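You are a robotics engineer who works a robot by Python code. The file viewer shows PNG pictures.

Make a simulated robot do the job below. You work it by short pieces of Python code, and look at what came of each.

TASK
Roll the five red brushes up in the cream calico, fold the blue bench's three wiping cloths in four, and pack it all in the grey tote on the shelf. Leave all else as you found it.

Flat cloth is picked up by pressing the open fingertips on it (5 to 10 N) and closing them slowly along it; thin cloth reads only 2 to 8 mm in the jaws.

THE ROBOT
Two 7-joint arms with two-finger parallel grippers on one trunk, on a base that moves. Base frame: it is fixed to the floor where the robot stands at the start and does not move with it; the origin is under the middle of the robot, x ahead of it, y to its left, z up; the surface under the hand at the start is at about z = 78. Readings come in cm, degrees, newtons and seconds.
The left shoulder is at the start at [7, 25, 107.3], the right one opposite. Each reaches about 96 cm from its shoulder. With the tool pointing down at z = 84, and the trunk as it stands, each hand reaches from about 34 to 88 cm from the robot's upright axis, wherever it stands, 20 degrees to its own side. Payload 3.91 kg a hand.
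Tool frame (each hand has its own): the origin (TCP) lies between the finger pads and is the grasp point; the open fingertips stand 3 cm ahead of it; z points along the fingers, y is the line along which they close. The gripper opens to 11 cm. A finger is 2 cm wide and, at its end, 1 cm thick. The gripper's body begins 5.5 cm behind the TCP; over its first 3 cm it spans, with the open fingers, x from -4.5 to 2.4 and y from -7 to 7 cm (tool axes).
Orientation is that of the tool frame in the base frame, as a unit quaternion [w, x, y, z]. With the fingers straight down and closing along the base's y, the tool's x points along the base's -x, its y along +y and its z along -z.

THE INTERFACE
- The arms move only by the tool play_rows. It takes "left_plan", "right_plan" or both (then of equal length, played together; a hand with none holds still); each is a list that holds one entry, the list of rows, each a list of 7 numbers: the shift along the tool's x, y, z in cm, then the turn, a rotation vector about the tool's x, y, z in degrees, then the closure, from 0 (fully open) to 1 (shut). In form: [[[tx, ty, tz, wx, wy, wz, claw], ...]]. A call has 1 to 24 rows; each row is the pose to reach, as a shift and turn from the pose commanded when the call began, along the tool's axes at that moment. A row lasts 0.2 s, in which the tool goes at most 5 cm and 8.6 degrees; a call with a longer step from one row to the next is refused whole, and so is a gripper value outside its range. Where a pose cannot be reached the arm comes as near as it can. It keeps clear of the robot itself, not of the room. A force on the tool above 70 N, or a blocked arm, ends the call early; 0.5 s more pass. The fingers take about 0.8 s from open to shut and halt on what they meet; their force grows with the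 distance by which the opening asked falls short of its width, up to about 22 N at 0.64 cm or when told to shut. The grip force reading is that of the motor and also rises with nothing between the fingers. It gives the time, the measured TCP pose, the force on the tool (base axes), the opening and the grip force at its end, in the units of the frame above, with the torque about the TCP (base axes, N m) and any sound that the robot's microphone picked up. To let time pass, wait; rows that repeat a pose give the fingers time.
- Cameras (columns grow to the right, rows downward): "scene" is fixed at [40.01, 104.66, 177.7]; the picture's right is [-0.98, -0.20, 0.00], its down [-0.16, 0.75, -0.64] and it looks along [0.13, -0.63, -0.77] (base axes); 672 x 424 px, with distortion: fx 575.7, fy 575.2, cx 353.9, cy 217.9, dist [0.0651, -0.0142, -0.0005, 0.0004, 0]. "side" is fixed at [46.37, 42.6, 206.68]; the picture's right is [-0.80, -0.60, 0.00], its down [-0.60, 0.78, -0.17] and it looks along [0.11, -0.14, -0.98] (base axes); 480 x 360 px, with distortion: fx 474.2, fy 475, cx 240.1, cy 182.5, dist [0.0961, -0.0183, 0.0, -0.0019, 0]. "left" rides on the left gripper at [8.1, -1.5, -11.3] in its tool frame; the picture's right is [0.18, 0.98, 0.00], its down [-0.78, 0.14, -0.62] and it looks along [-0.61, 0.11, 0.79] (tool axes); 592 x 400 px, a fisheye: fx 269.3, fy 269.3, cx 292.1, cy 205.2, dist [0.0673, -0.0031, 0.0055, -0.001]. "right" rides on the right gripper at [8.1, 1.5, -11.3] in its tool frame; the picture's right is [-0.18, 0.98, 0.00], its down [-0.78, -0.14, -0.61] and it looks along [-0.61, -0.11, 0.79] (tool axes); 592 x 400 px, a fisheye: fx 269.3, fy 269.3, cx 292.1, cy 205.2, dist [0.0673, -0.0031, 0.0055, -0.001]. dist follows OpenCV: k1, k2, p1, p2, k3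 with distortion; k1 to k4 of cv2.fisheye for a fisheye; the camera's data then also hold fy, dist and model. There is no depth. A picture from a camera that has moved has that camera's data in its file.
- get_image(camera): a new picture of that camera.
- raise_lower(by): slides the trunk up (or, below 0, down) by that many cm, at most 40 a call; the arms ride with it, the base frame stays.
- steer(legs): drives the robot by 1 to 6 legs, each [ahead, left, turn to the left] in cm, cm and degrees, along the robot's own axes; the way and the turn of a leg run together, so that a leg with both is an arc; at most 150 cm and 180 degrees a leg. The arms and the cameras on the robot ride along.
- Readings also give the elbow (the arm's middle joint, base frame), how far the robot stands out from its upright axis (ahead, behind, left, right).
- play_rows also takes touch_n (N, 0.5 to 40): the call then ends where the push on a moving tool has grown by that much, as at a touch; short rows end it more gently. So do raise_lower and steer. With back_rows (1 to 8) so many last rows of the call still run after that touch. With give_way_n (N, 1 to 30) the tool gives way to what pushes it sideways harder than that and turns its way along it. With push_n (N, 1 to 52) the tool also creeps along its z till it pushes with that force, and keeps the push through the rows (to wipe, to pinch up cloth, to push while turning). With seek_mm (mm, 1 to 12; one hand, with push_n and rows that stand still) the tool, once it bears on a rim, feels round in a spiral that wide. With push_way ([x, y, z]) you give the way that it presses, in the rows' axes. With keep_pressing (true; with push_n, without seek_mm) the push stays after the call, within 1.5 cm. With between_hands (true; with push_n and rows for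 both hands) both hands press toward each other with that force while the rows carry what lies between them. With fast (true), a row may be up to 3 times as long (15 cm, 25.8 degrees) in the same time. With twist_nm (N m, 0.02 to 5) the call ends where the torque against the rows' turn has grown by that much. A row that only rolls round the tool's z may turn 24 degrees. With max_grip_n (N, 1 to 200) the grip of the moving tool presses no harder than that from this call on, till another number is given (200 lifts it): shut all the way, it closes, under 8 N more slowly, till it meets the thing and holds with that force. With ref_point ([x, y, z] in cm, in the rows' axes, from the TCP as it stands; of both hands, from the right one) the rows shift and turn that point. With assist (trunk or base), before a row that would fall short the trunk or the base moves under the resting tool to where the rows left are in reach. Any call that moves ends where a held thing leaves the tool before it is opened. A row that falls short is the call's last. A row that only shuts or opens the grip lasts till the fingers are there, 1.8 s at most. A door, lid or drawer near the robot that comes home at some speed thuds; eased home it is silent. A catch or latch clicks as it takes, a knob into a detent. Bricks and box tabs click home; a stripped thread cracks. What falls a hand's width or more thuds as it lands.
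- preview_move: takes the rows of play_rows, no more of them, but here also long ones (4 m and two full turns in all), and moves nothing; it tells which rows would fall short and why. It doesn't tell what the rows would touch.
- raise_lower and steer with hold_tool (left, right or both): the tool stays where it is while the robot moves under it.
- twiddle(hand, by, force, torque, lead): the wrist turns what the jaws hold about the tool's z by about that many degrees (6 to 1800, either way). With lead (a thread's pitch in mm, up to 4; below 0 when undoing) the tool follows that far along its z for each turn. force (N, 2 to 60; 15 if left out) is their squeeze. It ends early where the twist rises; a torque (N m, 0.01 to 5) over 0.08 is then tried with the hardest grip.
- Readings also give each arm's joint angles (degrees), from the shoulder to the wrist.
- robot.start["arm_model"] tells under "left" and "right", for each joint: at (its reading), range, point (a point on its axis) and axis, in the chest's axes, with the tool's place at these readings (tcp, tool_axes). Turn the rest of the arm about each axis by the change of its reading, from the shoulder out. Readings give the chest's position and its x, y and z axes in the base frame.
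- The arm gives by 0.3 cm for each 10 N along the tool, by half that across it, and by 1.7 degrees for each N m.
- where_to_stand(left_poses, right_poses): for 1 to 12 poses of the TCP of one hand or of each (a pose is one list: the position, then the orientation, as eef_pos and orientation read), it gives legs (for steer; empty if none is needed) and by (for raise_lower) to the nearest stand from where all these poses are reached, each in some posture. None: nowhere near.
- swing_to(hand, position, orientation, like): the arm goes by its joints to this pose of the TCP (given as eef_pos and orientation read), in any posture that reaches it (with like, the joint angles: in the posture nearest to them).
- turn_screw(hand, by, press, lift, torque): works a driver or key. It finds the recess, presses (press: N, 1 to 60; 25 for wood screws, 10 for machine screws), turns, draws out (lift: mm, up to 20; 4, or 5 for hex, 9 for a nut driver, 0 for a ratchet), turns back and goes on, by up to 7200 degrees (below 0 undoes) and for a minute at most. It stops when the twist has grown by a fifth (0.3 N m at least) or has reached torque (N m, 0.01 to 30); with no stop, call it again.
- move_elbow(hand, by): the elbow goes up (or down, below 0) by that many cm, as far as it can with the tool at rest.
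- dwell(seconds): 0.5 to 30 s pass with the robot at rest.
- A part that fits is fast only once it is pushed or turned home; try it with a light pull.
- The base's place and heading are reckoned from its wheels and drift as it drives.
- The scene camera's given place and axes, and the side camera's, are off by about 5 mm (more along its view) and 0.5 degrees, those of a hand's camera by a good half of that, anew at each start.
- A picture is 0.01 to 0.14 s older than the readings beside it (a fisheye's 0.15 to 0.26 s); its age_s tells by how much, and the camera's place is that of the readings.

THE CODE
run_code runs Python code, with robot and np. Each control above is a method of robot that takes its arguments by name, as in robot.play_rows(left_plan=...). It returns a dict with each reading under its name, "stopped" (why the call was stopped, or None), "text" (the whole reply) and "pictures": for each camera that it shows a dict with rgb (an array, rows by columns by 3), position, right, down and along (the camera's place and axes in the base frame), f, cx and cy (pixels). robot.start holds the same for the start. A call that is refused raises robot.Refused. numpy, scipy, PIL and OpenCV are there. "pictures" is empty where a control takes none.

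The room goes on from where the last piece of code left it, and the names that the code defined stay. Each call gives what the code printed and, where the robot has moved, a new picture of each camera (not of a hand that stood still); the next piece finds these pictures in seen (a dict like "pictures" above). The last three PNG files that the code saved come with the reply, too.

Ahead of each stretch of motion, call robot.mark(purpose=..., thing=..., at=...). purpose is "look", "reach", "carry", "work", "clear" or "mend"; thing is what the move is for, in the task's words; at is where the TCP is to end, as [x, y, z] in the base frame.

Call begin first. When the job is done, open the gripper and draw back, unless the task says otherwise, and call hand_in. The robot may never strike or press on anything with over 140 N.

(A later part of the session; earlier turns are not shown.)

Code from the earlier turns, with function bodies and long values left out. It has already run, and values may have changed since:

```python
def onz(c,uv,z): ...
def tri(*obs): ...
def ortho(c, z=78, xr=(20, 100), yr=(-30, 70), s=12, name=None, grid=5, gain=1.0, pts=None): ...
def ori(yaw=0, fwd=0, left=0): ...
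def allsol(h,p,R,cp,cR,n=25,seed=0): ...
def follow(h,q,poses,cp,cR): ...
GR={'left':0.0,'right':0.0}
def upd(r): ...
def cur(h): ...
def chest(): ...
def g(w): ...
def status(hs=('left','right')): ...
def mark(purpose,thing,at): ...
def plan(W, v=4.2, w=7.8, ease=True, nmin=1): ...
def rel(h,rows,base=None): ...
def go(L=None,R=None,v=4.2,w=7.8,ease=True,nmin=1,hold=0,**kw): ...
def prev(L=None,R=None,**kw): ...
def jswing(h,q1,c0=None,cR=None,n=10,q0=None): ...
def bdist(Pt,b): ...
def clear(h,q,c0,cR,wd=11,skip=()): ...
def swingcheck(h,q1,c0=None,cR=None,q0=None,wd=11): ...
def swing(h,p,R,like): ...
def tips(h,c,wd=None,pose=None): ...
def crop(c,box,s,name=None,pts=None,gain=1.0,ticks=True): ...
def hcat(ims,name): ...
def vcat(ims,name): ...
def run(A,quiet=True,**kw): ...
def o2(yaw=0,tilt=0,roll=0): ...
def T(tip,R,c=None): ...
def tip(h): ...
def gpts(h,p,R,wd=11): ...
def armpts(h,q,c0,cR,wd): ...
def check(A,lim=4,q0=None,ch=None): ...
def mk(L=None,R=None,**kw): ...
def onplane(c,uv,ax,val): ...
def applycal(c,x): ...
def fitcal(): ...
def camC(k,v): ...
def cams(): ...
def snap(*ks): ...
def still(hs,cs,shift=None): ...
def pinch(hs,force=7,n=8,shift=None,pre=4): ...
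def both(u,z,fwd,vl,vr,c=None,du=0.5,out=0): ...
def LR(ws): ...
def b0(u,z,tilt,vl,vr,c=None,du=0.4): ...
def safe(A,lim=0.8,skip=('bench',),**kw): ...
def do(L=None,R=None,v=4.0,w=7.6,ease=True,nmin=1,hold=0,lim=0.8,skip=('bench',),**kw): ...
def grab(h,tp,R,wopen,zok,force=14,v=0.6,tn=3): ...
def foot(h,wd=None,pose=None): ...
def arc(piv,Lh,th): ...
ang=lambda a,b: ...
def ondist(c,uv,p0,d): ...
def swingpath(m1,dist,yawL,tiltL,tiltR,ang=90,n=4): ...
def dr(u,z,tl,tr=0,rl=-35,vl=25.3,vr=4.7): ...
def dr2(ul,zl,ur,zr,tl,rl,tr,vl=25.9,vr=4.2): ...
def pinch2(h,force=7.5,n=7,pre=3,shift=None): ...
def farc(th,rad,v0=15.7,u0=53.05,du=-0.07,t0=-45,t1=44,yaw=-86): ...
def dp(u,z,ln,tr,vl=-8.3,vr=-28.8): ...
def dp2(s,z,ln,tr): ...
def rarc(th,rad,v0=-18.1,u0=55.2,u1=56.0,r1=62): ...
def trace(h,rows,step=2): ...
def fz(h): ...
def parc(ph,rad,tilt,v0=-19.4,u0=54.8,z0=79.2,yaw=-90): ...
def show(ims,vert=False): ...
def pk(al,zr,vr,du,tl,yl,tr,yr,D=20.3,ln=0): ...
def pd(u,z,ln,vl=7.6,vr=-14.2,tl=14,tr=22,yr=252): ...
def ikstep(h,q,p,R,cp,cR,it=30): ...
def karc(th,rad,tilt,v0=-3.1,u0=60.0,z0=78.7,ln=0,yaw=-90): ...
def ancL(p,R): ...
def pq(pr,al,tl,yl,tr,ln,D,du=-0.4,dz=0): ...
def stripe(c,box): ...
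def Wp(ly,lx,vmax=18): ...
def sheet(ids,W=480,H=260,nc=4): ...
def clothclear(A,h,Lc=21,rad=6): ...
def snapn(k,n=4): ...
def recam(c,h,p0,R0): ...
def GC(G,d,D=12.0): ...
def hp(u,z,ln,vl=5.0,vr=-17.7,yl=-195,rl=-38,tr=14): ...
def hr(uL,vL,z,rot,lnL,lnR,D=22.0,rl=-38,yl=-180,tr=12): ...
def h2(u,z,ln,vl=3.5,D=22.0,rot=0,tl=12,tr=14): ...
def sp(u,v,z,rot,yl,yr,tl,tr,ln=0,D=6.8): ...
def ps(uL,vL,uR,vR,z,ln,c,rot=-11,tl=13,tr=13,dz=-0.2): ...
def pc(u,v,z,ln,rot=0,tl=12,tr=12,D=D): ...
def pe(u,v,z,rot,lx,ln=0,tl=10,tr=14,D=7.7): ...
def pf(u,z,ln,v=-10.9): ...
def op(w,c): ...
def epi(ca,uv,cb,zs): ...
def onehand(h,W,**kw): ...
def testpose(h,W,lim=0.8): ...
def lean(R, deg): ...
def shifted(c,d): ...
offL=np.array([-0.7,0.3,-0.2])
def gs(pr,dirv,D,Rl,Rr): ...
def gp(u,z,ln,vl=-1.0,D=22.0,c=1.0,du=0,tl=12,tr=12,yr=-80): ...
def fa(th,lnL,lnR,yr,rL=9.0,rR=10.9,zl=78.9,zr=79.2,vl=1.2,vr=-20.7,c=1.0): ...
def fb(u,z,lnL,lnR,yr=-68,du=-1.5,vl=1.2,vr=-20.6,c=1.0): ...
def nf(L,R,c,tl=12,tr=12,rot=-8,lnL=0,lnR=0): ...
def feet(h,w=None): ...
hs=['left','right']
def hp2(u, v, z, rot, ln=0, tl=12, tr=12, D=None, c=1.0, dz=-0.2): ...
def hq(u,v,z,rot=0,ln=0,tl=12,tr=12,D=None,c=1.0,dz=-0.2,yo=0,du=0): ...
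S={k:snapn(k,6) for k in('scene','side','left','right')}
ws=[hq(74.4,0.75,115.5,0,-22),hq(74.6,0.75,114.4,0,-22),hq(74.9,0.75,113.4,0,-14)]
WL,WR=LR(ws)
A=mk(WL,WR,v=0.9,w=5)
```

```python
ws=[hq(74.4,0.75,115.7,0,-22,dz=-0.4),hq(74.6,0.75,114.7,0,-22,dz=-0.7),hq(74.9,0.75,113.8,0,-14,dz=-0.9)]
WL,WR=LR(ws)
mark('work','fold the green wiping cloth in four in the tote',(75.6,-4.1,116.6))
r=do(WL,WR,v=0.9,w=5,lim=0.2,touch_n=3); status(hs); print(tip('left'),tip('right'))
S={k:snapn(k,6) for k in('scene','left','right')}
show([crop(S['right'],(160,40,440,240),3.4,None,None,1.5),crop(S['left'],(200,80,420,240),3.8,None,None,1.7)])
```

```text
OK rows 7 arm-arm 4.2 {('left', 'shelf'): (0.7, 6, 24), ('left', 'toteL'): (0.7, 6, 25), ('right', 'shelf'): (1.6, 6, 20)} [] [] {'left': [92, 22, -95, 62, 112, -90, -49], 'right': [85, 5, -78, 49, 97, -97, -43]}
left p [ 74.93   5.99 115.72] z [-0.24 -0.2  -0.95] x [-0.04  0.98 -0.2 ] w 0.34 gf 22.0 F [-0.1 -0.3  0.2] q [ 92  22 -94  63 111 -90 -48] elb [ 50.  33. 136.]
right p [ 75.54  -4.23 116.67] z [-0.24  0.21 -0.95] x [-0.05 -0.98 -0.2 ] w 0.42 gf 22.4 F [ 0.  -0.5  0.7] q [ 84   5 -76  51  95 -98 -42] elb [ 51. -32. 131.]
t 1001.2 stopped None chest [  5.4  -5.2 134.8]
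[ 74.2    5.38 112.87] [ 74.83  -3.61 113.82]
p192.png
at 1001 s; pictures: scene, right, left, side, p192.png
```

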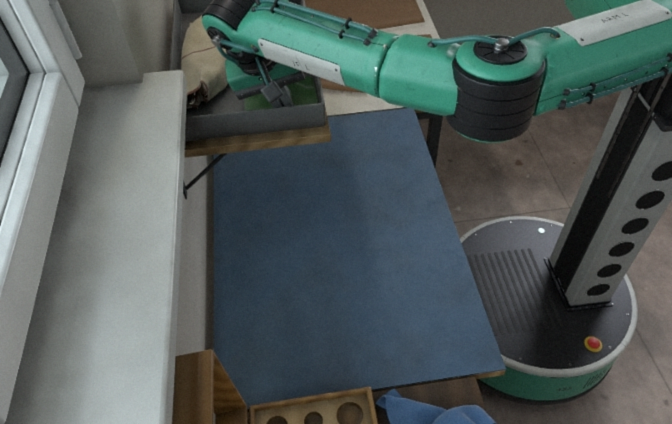

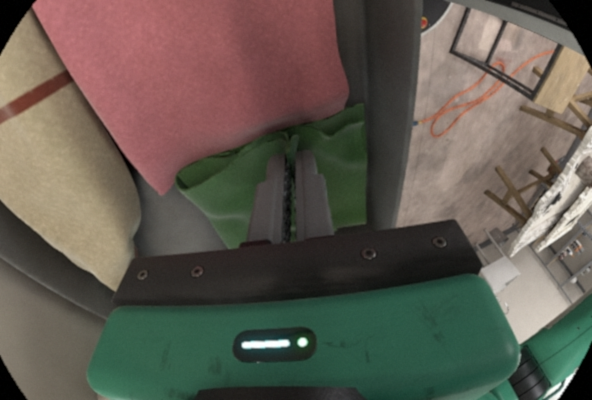

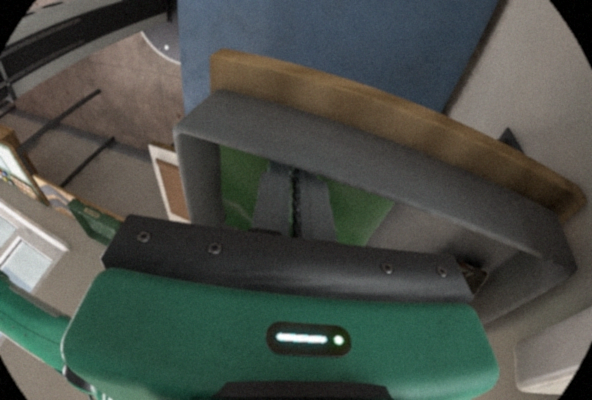

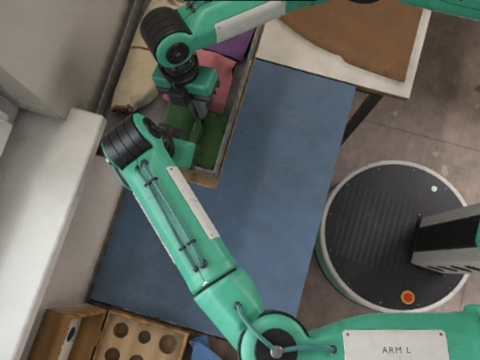

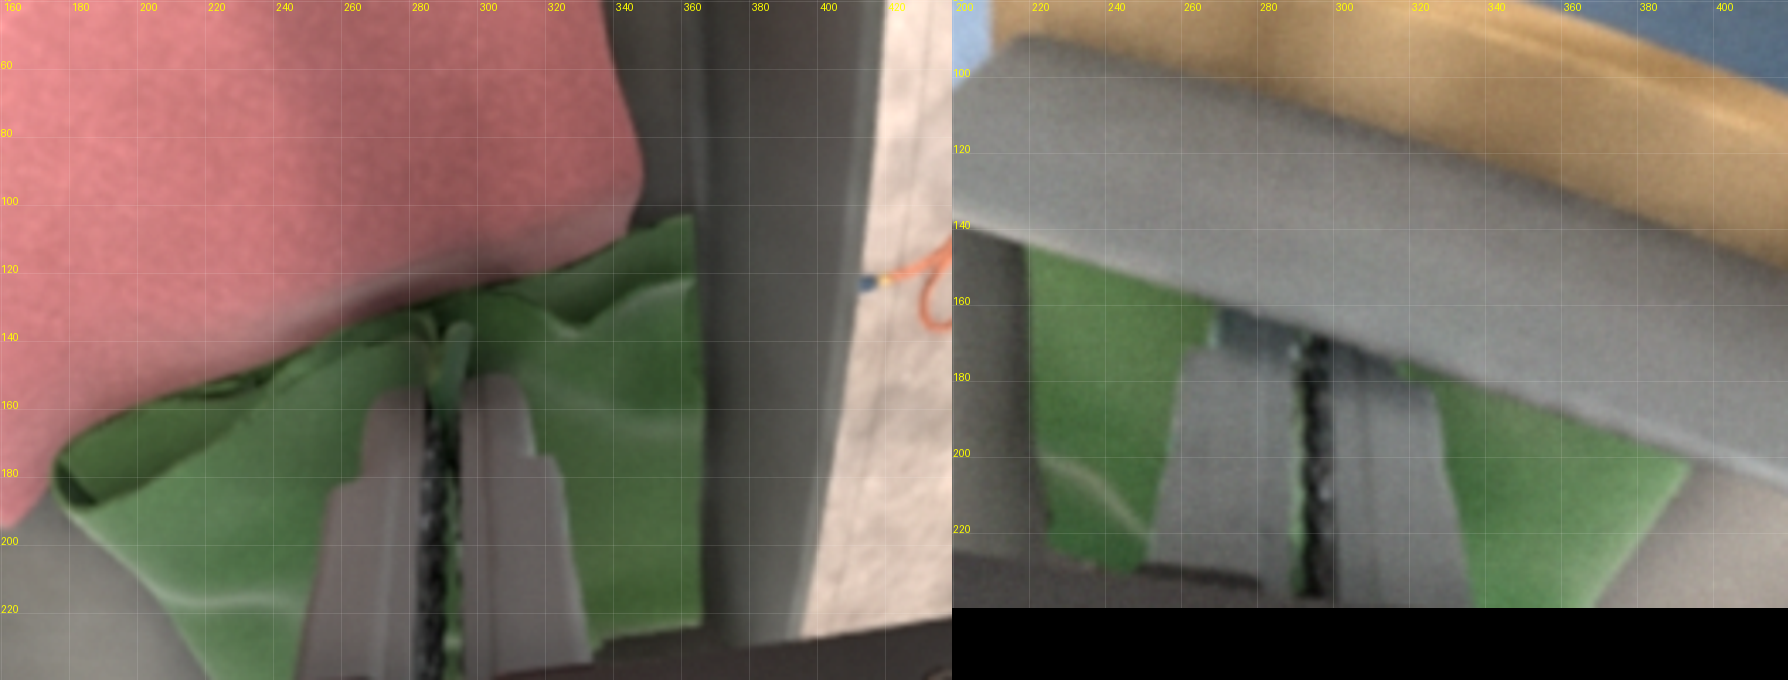

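```python
mark('clear','green wiping cloth',(73.5,-4.2,124))
ws=[hq(74.3,0.75,113.75,0,-11,dz=-0.85,c=g(1.5)),hq(73.7,0.75,113.7,0,-8,dz=-0.8,c=g(2.7)),hq(73.3,0.75,113.8,0,-6,dz=-0.8,c=g(3.6))]
WL,WR=LR(ws); r=do(WL,WR,v=0.5,w=4,lim=0.2,ease=False,hold=1)
ws=[hq(73.3,0.7,116.5,0,-3,dz=-0.6,c=g(3.6)),hq(72.8,0.5,121,0,6,c=g(3.6),D=9.5)]
WL,WR=LR(ws); r=do(WL,WR,v=2.0,w=5,lim=0.2); status(hs)
S={k:snapn(k,6) for k in('scene','side','left','right')}
show([crop(S['right'],(170,20,420,220),3.6,None,None,1.5),crop(S['left'],(210,60,440,240),3.8,None,None,1.7)])
show([crop(S['scene'],(210,30,340,135),7,None,None,1.9)])
```

```text
OK rows 6 arm-arm 4.2 {('left', 'shelf'): (0.6, 3, 24), ('left', 'toteF'): (0.6, 5, 20), ('left', 'toteL'): (0.7, 1, 25), ('right', 'shelf'): (1.4, 3, 20), ('right', 'toteF'): (1.3, 5, 24)} [] [] {'left': [93, 27, -95, 75, 106, -82, -43], 'right': [83, 10, -77, 64, 91, -92, -36]}
OK rows 5 arm-arm 4.2 {('left', 'shelf'): (1.9, 0, 24), ('left', 'toteF'): (0.6, 1, 20), ('left', 'toteL'): (1.4, 0, 20), ('right', 'shelf'): (2.5, 0, 20), ('right', 'toteF'): (1.3, 1, 24)} [] [] {'left': [100, 32, -94, 86, 101, -78, -36], 'right': [90, 16, -78, 77, 87, -88, -30]}
left p [ 71.81   6.13 123.82] z [ 0.1  -0.21 -0.97] x [ 0.02  0.98 -0.2 ] w 3.63 gf 0.1 F [-0.1 -0.5 -0.3] q [101  32 -94  87 101 -79 -36] elb [ 46.  39. 141.]
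right p [ 72.4   -4.84 123.95] z [ 0.11  0.21 -0.97] x [ 0.02 -0.98 -0.2 ] w 3.63 gf 0.1 F [-0.6 -0.6  1. ] q [ 89  16 -76  78  87 -89 -29] elb [ 51. -39. 135.]
t 1004.3 stopped None chest [  5.3  -5.2 134.5]
p193.png
p194.png
at 1004 s; pictures: scene, right, left, side, p193.png, p194.png
```

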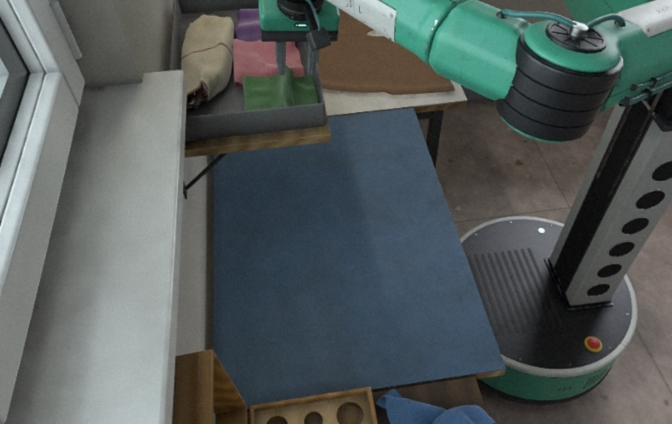

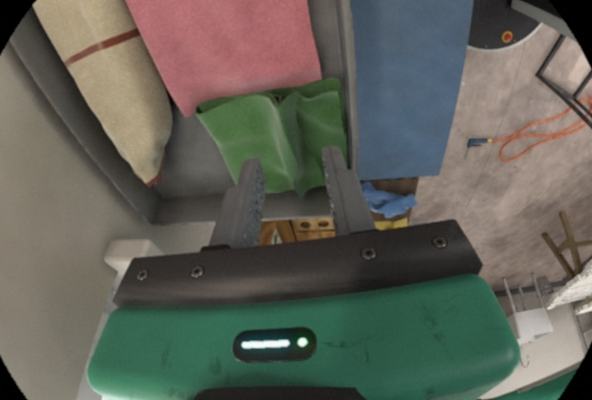

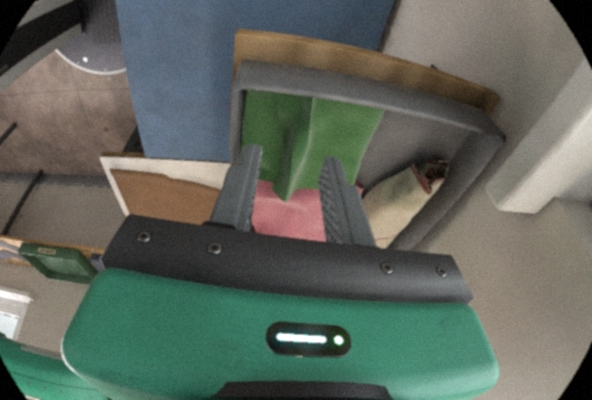

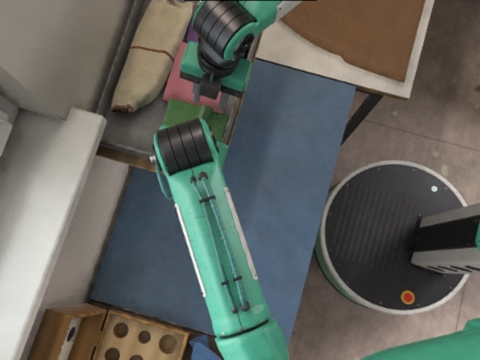

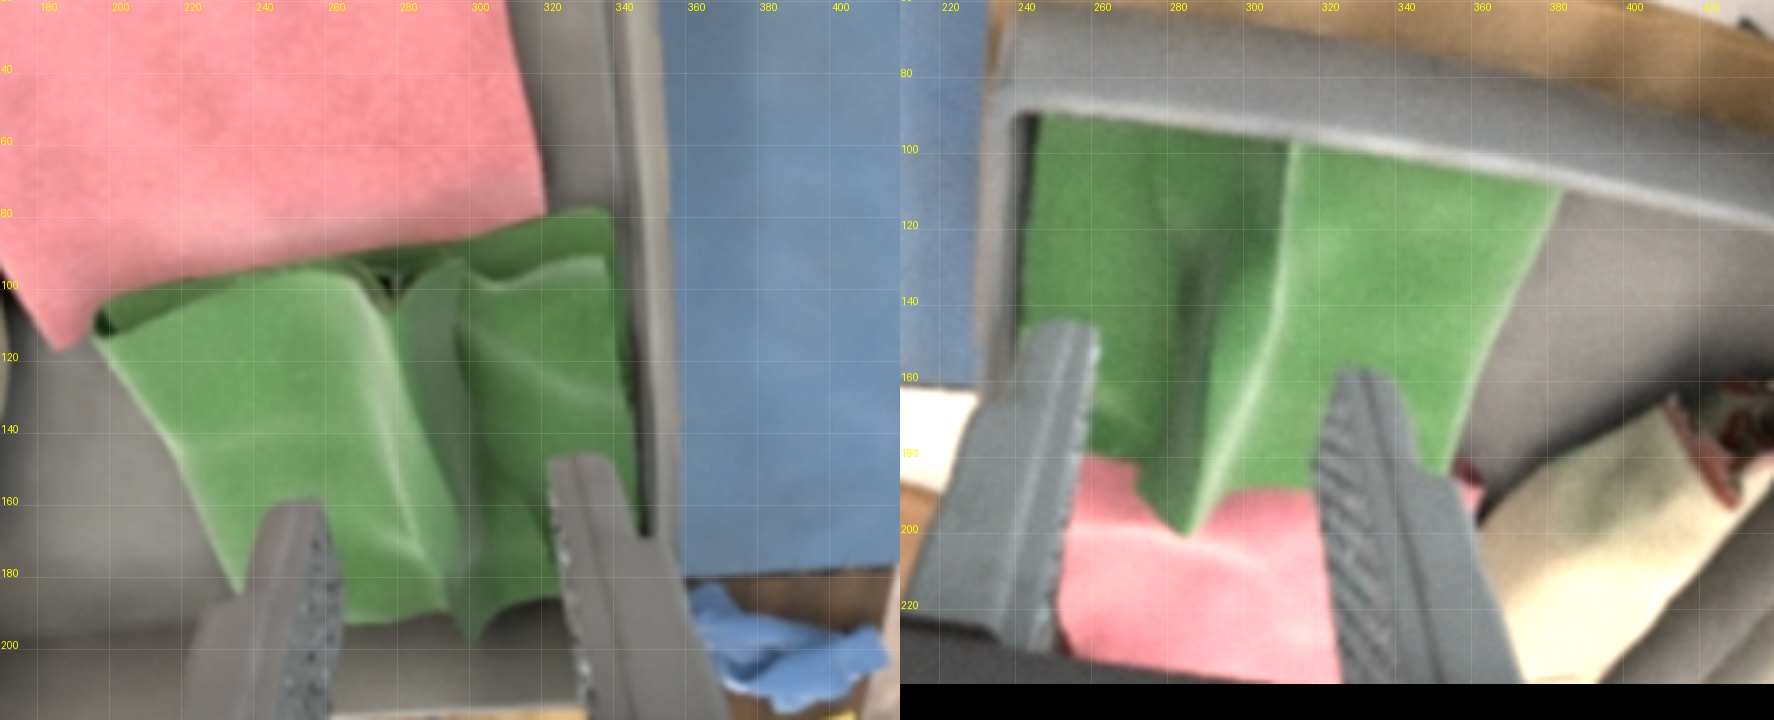

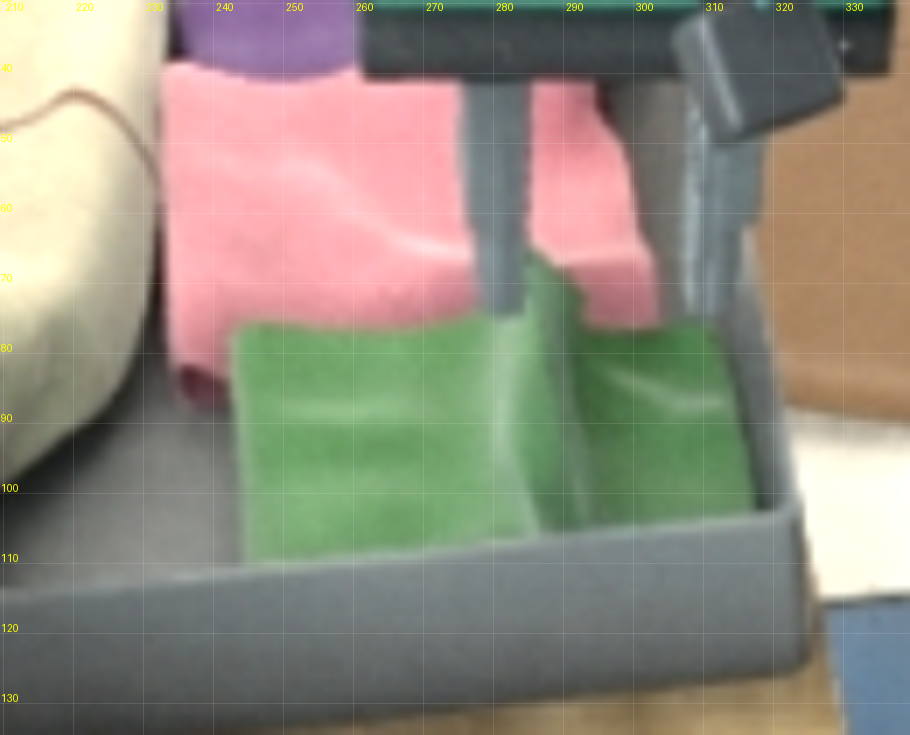

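```python
S={k:snapn(k,14) for k in('scene','left','right')}
sc,rt=S['scene'],S['right']; lfF=shifted(S['left'],-offL)
print('apex R',tri((rt,(278,105)),(sc,(283.5,65))),tri((rt,(278,105)),(lfF,(285,200))))
print('ear R',tri((rt,(297,92)),(sc,(291,71))),tri((rt,(297,92)),(lfF,(272,187))))
print('apex L',[onz(rt,(300,197),z).round(1) for z in(113,114,115)])
print('ear mid',[onz(rt,(298,130),z).round(1) for z in(112.6,113.5)],[onz(lfF,(277,115),z).round(1) for z in(112.6,113.5)])
print('inner base',onz(rt,(262,95),113.2).round(1),onz(rt,(282,180),112.8).round(1))
show([crop(rt,(245,70,350,205),6.5,None,None,1.9),crop(S['left'],(240,85,330,210),7,None,None,2.2)])
```

```text
apex R (array([ 74.06,  -5.27, 115.  ]), [0.03, 0.03]) (array([ 74.18,  -5.11, 114.73]), [0.08, 0.08])
ear R (array([ 72.75,  -5.4 , 113.48]), [0.11, 0.11]) (array([ 72.82,  -5.13, 112.96]), [0.1, 0.1])
apex L [array([ 74.5,   7.6, 113. ]), array([ 74.3,   6.5, 114. ]), array([ 74. ,   5.4, 115. ])]
ear mid [array([ 73.3,  -1.2, 112.6]), array([ 73.2,  -1.8, 113.5])] [array([ 72.3,   3.6, 112.6]), array([ 72.2,   4.2, 113.5])]
inner base [ 75.5  -5.4 113.2] [ 76.    4.9 112.8]
p195.png
at 1004 s; pictures: p195.png
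```

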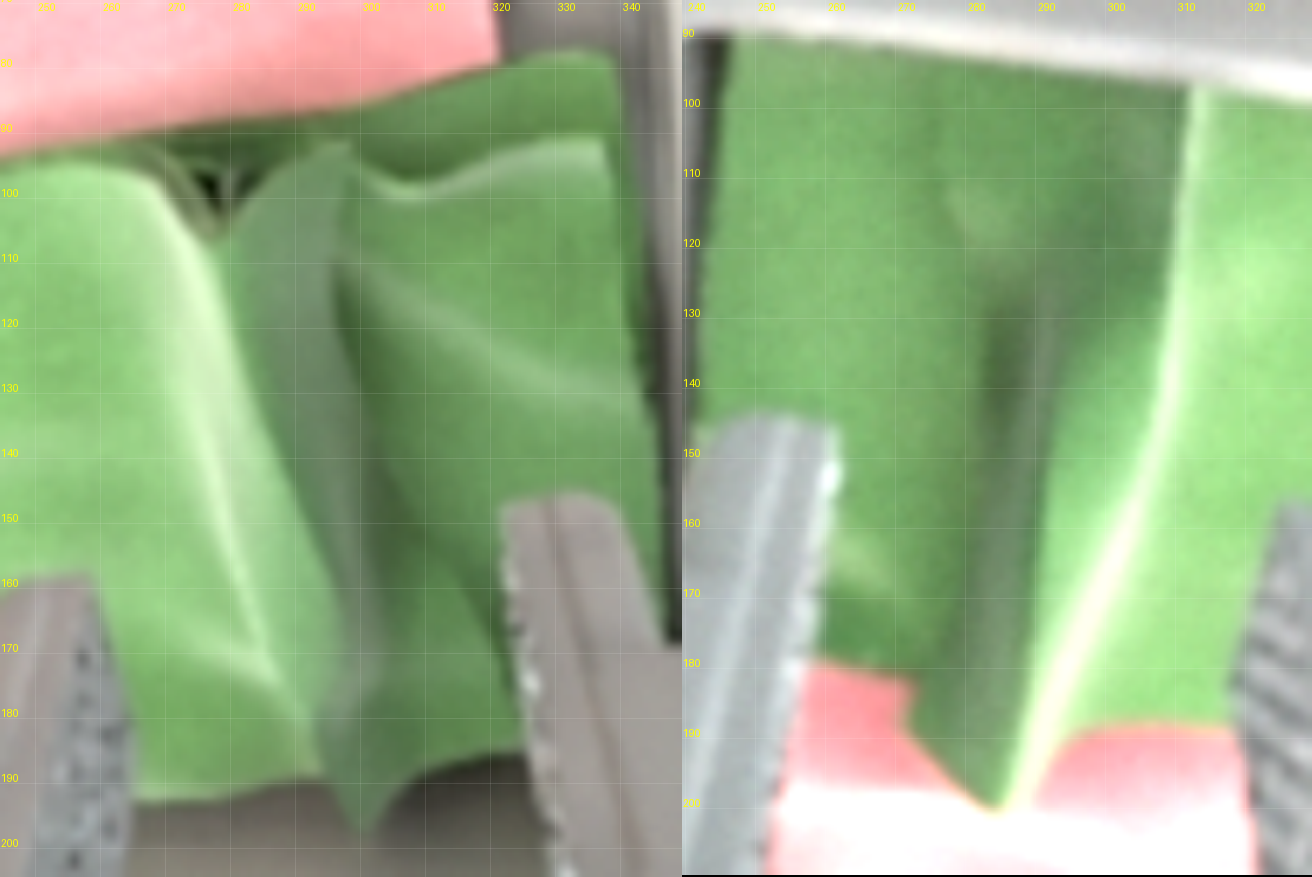

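```python
mark('work','smooth the folded green wiping cloth',(73.1,-4.1,116))
ws=[hq(73.9,0.7,117,0,1,c=g(1.4),dz=-0.5,D=8.7),hq(74.15,0.7,114.3,0,0,c=g(1.3),dz=-0.9,D=8.5)]
WL,WR=LR(ws); r=do(WL,WR,v=[2.0,1.2],w=5,lim=0.2); status(hs)
Sa={k:snapn(k,3) for k in('right',)}
n=5
cs={h:[(GR[h],0)]*3+[(g(1.3+1.7*k/n),k/n) for k in range(1,n+1)] for h in hs}
r=run(still(hs,cs,{h:(-1.15,0,0) for h in hs}),push_n=3.5); status(hs); print(tip('left'),tip('right'))
S={k:snapn(k,4) for k in('scene','left','right')}
show([crop(Sa['right'],(200,80,400,230),4.4,None,None,1.7),crop(S['right'],(200,80,400,230),4.4,None,None,1.7)])
```

```text
OK rows 6 arm-arm 4.2 {('left', 'shelf'): (1.4, 5, 20), ('left', 'toteF'): (2.0, 1, 20), ('left', 'toteL'): (1.4, 2, 20), ('right', 'shelf'): (2.3, 5, 24), ('right', 'toteF'): (2.8, 1, 24)} [] [] {'left': [94, 29, -96, 79, 102, -77, -41], 'right': [85, 12, -78, 68, 88, -88, -35]}
left p [ 73.44   5.86 116.25] z [-0.   -0.21 -0.98] x [ 0.    0.98 -0.21] w 1.39 gf 0.0 F [-0.4 -0.7  0.2] q [ 95  28 -97  79 102 -78 -40] elb [ 48.  37. 137.]
right p [ 74.15  -4.17 117.29] z [-0.    0.21 -0.98] x [-0.   -0.98 -0.21] w 1.28 gf 0.0 F [-0.  -0.6  0.6] q [ 85  12 -78  69  88 -88 -35] elb [ 51. -37. 131.]
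t 1006.2 stopped None chest [  5.3  -5.2 134.3]
left p [ 72.25   5.61 115.26] z [-0.   -0.21 -0.98] x [ 0.    0.98 -0.21] w 2.98 gf 0.0 F [-0.4 -0.3  0.2] q [ 94  29 -97  82 102 -76 -39] elb [ 48.  37. 137.]
right p [ 73.    -4.   116.74] z [-0.    0.21 -0.98] x [ 0.   -0.98 -0.21] w 2.96 gf 0.0 F [-0.2 -0.3  0.6] q [ 84  13 -78  72  88 -88 -33] elb [ 51. -38. 131.]
t 1008.2 stopped None chest [  5.3  -5.2 134.3]
[ 72.24   4.99 112.33] [ 73.    -3.38 113.81]
p196.png
at 1008 s; pictures: scene, right, left, side, p196.png
```

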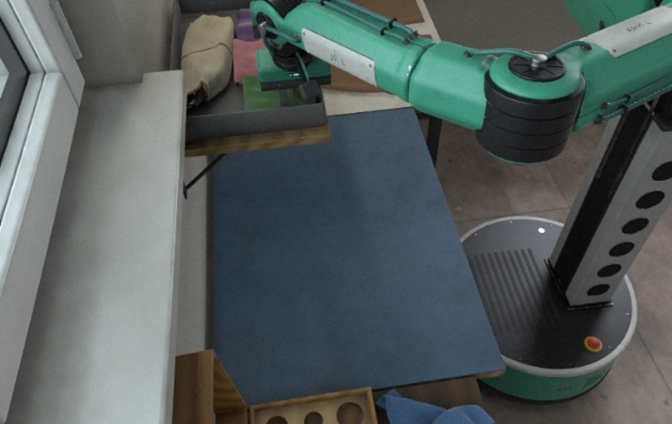

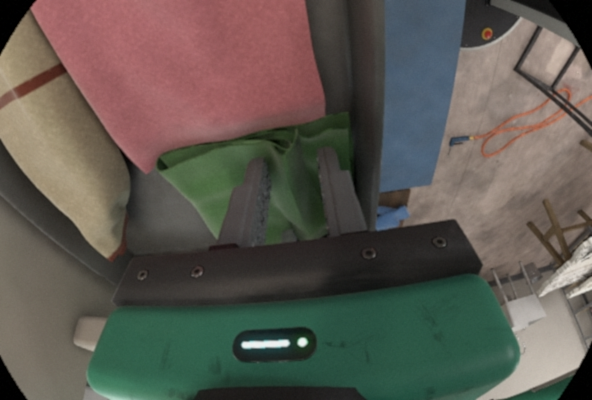

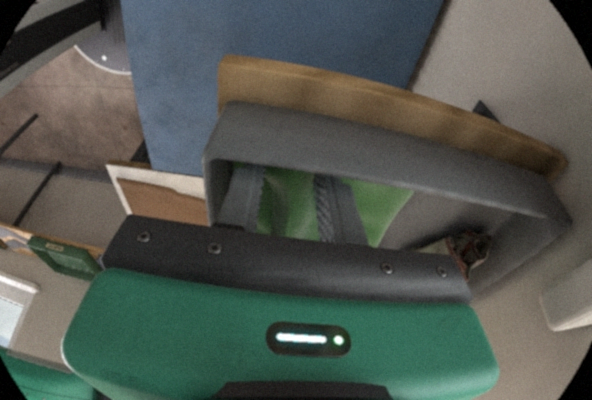

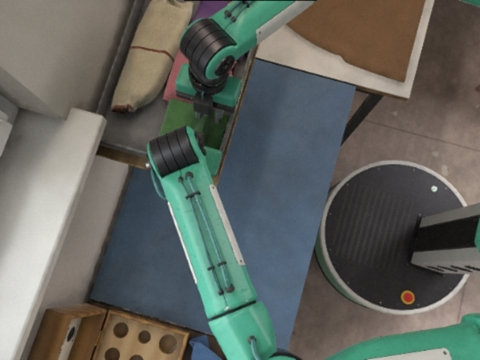

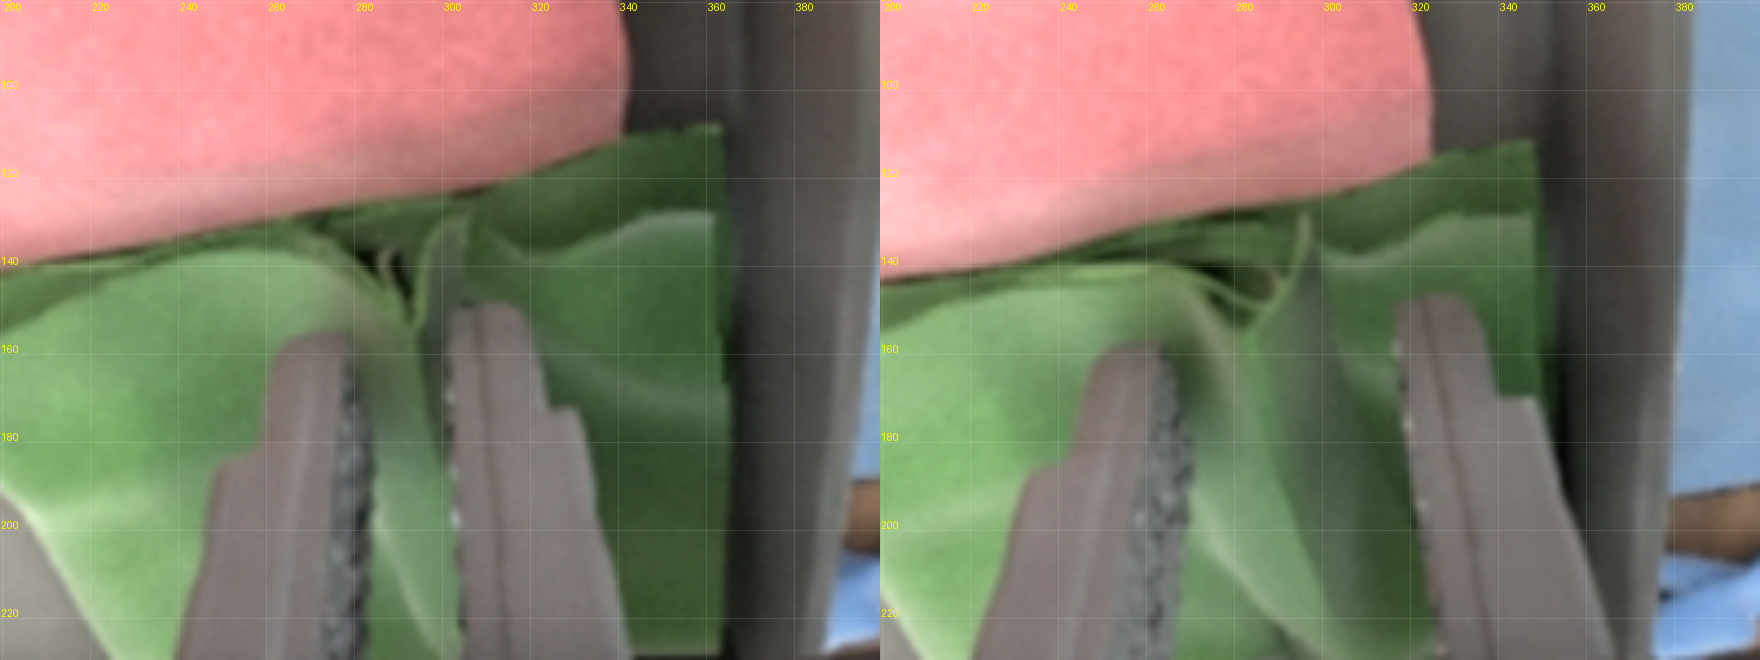

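```python
mark('mend','hem of the folded green wiping cloth',(74.6,-4.1,116))
ws=[hq(73.4,0.7,113.6,0,0,c=g(1.6),dz=-1.1,D=8.4),hq(73.5,0.7,113.6,0,0,c=1.0,dz=-1.1,D=8.4)]
WL,WR=LR(ws); r=do(WL,WR,v=0.6,lim=0.1,ease=False,hold=2,max_grip_n=200); status(hs)
Sa={k:snapn(k,3) for k in('right',)}
ws=[hq(73.0,0.7,115.0,0,-6,dz=-0.8,D=8.4),hq(72.4,0.7,115.7,0,-14,dz=-0.8,D=8.4)]
WL,WR=LR(ws); r=do(WL,WR,v=0.9,w=5,lim=0.1); status(hs)
S={k:snapn(k,6) for k in('scene','left','right')}
show([crop(Sa['right'],(230,90,370,200),4.4,None,None,1.7),crop(S['right'],(170,80,370,230),3.6,None,None,1.7),crop(S['left'],(220,100,400,230),3.6,None,None,2.0)])
```

```text
OK rows 4 arm-arm 4.1 {('left', 'shelf'): (0.5, 3, 20), ('left', 'toteF'): (1.2, 0, 21), ('left', 'toteL'): (0.8, 0, 25), ('right', 'shelf'): (1.6, 3, 24), ('right', 'toteF'): (2.2, 0, 22)} [] [] {'left': [94, 29, -96, 80, 102, -77, -40], 'right': [84, 12, -79, 70, 88, -88, -34]}
left p [ 72.83   5.85 115.41] z [ 0.   -0.21 -0.98] x [-0.    0.98 -0.21] w 0.34 gf 8.0 F [-0.2 -0.5  1. ] q [ 94  29 -96  81 102 -77 -40] elb [ 48.  37. 137.]
right p [ 73.51  -4.17 116.55] z [-0.    0.21 -0.98] x [-0.   -0.98 -0.21] w 0.34 gf 22.1 F [-0.3  0.   1.1] q [ 84  13 -78  71  88 -88 -34] elb [ 51. -38. 131.]
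t 1009.4 stopped None chest [  5.3  -5.2 134.3]
OK rows 5 arm-arm 4.0 {('left', 'shelf'): (1.0, 0, 24), ('left', 'toteF'): (1.5, 4, 20), ('left', 'toteL'): (1.2, 0, 25), ('right', 'shelf'): (2.0, 0, 20), ('right', 'toteF'): (2.2, 4, 24)} [] [] {'left': [94, 25, -95, 70, 113, -90, -44], 'right': [86, 8, -77, 58, 98, -98, -38]}
left p [ 72.43   5.86 117.73] z [-0.24 -0.21 -0.95] x [-0.05  0.98 -0.2 ] w 0.34 gf 8.2 F [-0.3 -0.4  0.1] q [ 94  25 -95  70 113 -89 -43] elb [ 49.  35. 137.]
right p [ 73.11  -4.02 118.59] z [-0.23  0.2  -0.95] x [-0.05 -0.98 -0.2 ] w 0.34 gf 21.9 F [ 0.2 -0.2  0.4] q [ 85   8 -76  59  97 -98 -37] elb [ 51. -34. 132.]
t 1010.9 stopped None chest [  5.4  -5.2 134.5]
p197.png
at 1011 s; pictures: scene, right, left, side, p197.png
```

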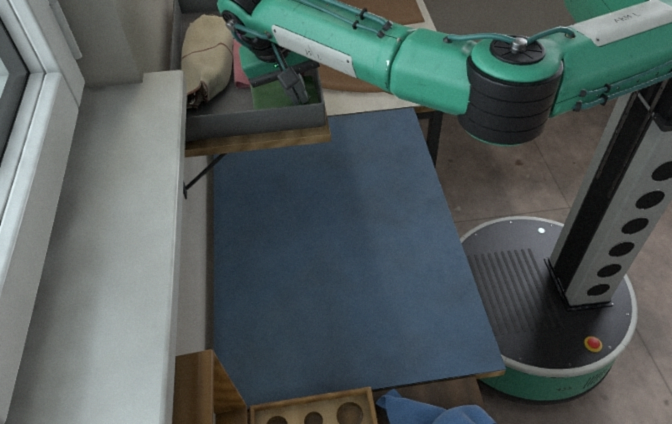

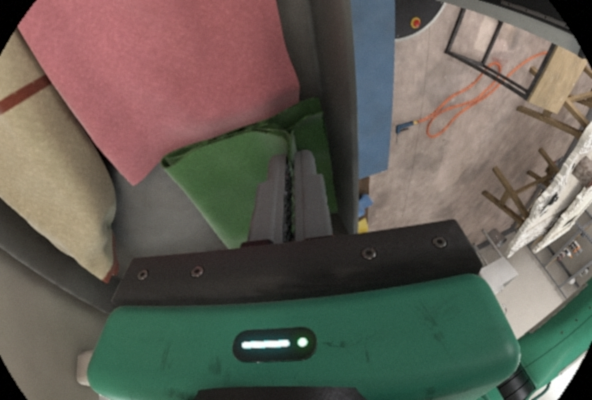

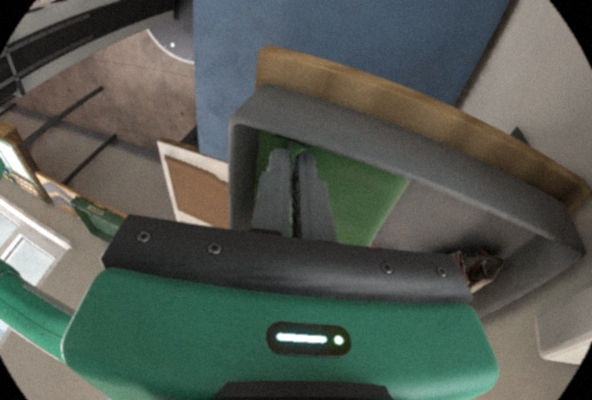

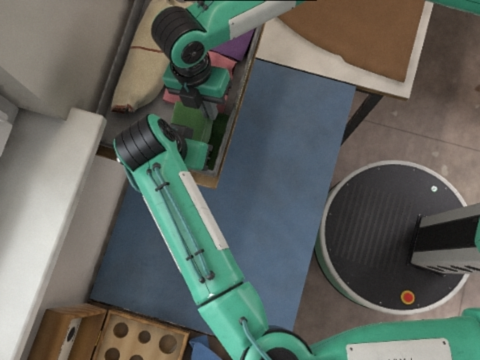

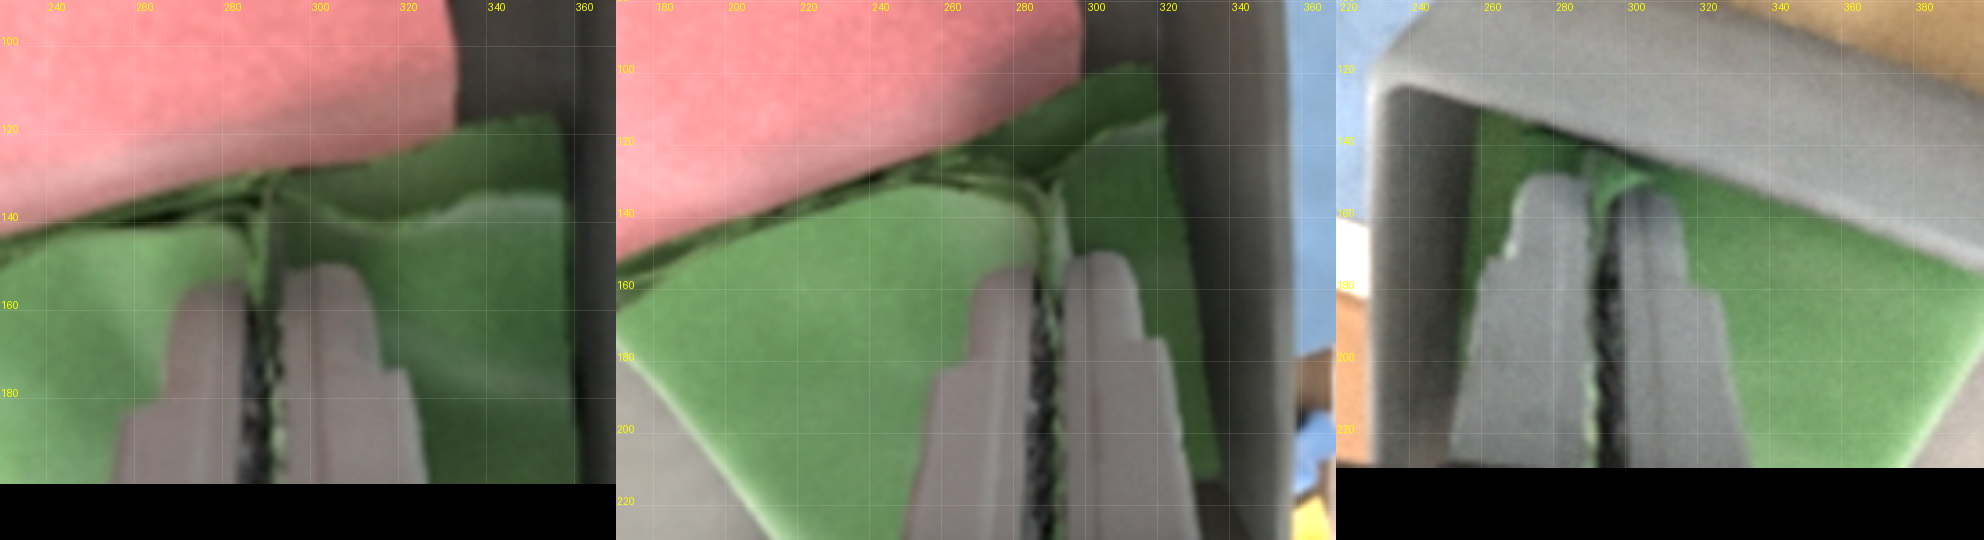

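```python
rt=snapn('right',16)
show([crop(rt,(225,95,335,165),13,None,None,2.4)])
for uv in[(293,128),(268,122),(262,126),(250,131)]:
    print(uv,[onz(rt,uv,z).round(1).tolist() for z in(112.8,113.5,114.2)])
print('crease',onz(rt,(164,162),113.2), tip('right'))
```

```text
p198.png
(293, 128) [[71.4, -4.2, 112.8], [71.5, -4.6, 113.5], [71.6, -5.1, 114.2]]
(268, 122) [[72.9, -5.2, 112.8], [72.9, -5.6, 113.5], [73.0, -6.0, 114.2]]
(262, 126) [[73.3, -5.0, 112.8], [73.3, -5.5, 113.5], [73.4, -5.9, 114.2]]
(250, 131) [[74.1, -5.0, 112.8], [74.1, -5.4, 113.5], [74.1, -5.8, 114.2]]
crease [ 80.07  -5.22 113.2 ] [ 72.41  -3.41 115.74]
at 1011 s; pictures: p198.png
```

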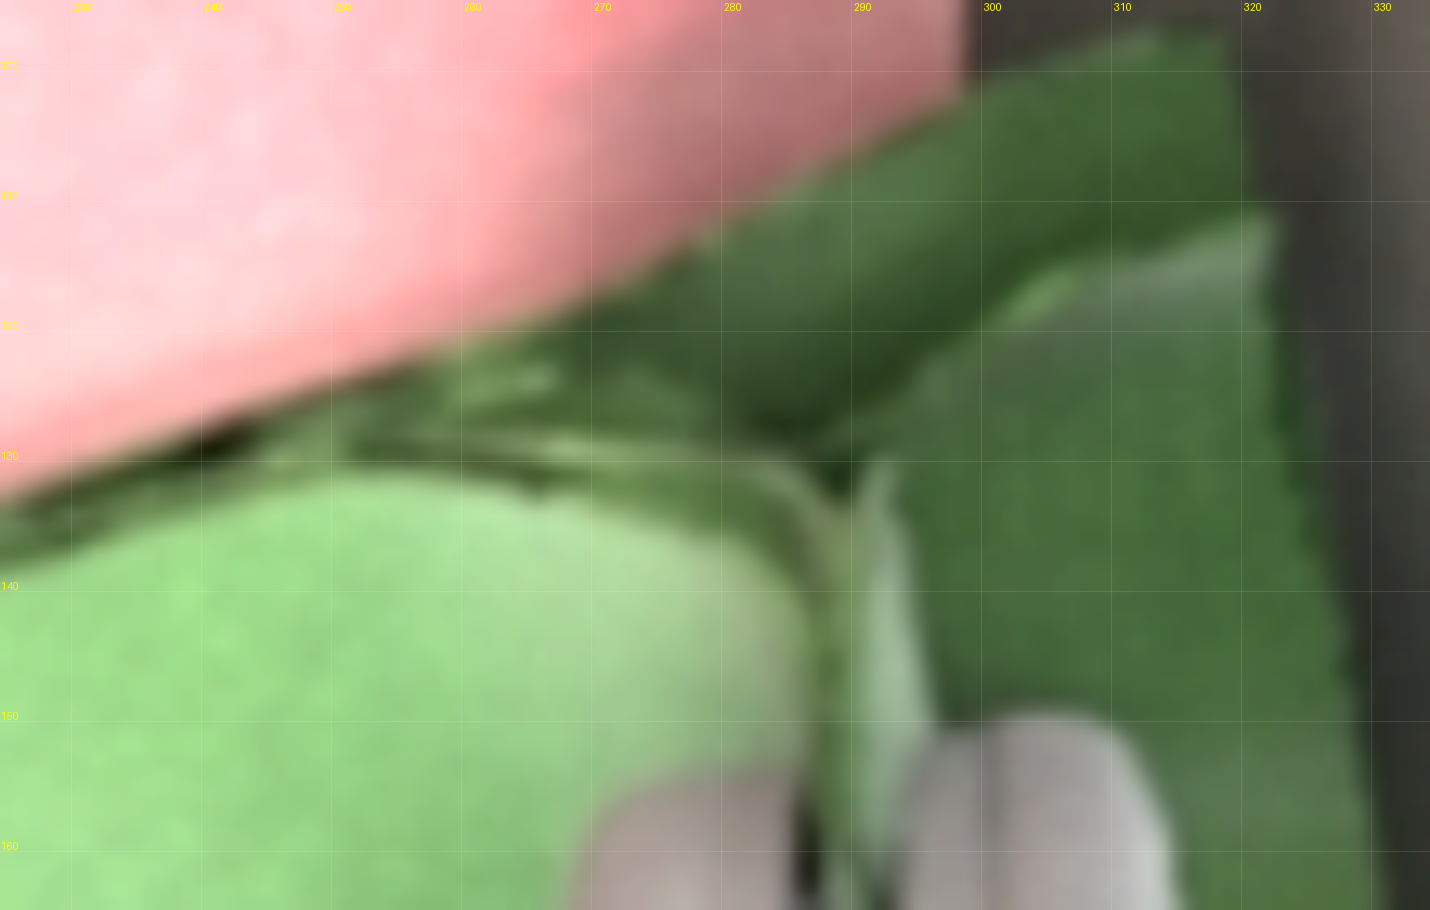

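```python
ws=[hq(73.8,0.7,115.6,0,-12,dz=-0.8,D=8.4),hq(75.0,0.7,114.6,0,-8,dz=-0.8,D=8.4),hq(75.7,0.7,113.5,0,-3,dz=-0.9,D=8.4)]
WL,WR=LR(ws); r=do(WL,WR,v=0.8,w=4,lim=0.1); status(hs)
S={k:snapn(k,10) for k in('scene','left','right')}
show([crop(S['right'],(160,95,380,235),6,None,None,2.0)])
print('crease',onz(S['scene'],(245,105),113))
```

```text
OK rows 6 arm-arm 4.0 {('left', 'shelf'): (0.5, 5, 24), ('left', 'toteF'): (2.0, 0, 20), ('left', 'toteL'): (0.9, 5, 25), ('right', 'shelf'): (1.4, 5, 20), ('right', 'toteF'): (2.7, 0, 24)} [] [] {'left': [93, 26, -96, 72, 105, -80, -45], 'right': [84, 9, -78, 60, 89, -90, -39]}
left p [ 75.11   5.74 115.66] z [-0.05 -0.21 -0.98] x [-0.01  0.98 -0.21] w 0.34 gf 7.9 F [-0.6 -0.5  4.2] q [ 93  26 -95  73 104 -80 -44] elb [ 49.  35. 136.]
right p [ 75.8   -4.25 116.45] z [-0.06  0.21 -0.98] x [-0.01 -0.98 -0.21] w 0.34 gf 21.8 F [-0.7 -0.1  2.3] q [ 84  10 -77  61  89 -90 -39] elb [ 51. -35. 131.]
t 1012.6 stopped None chest [  5.2  -5.2 134.5]
p199.png
crease [ 81.5    2.58 113.  ]
at 1013 s; pictures: scene, right, left, side, p199.png
```

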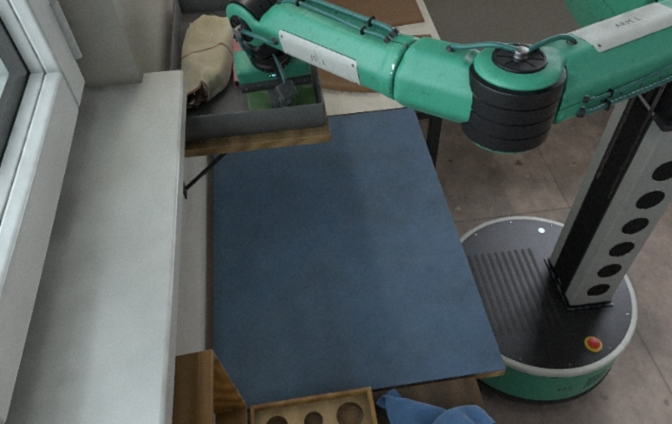

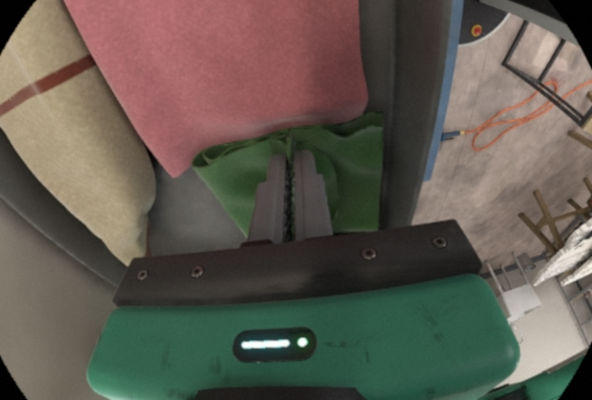

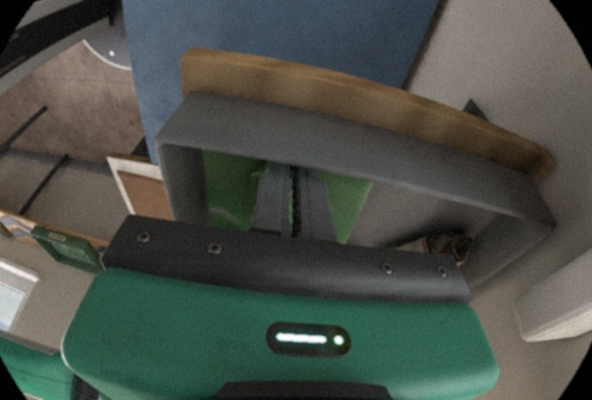

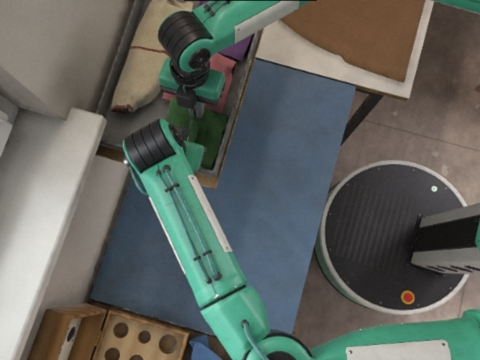

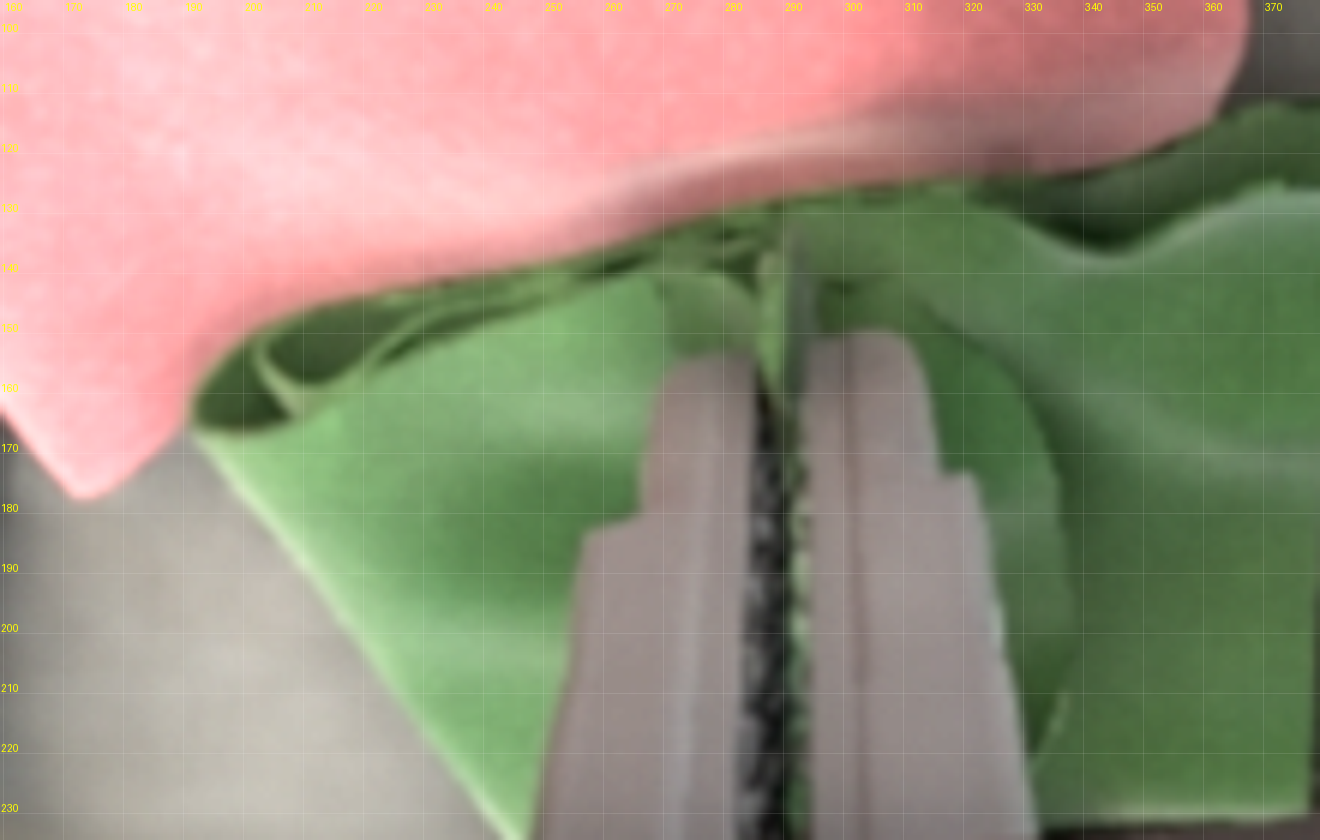

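```python
mark('work','smooth the folded green wiping cloth',(73.8,-4.2,116.2))
n=6
cs={h:[(1.0,0)]*2+[(g(0.34+2.9*k/n),k/n) for k in range(1,n+1)]+[(g(3.24),1)] for h in hs}
r=run(still(hs,cs,{h:(-1.8,0,0) for h in hs}),push_n=4.5); status(hs); print(tip('left'),tip('right'))
S={k:snapn(k,10) for k in('scene','left','right')}
show([crop(S['right'],(160,95,380,235),6,None,None,2.0)])
```

```text
left p [ 73.29   5.61 114.67] z [-0.04 -0.21 -0.98] x [-0.01  0.98 -0.21] w 3.3 gf 0.2 F [ 0.8 -0.2  5.4] q [ 92  28 -95  78 103 -79 -41] elb [ 48.  36. 136.]
right p [ 74.02  -4.08 115.81] z [-0.05  0.2  -0.98] x [-0.01 -0.98 -0.2 ] w 3.25 gf 0.6 F [ 0.1 -0.8  1. ] q [ 83  11 -77  67  88 -90 -36] elb [ 51. -36. 130.]
t 1014.8 stopped None chest [  5.3  -5.2 134.5]
[ 73.15   4.98 111.74] [ 73.87  -3.47 112.88]
p200.png
at 1015 s; pictures: scene, right, left, side, p200.png
```

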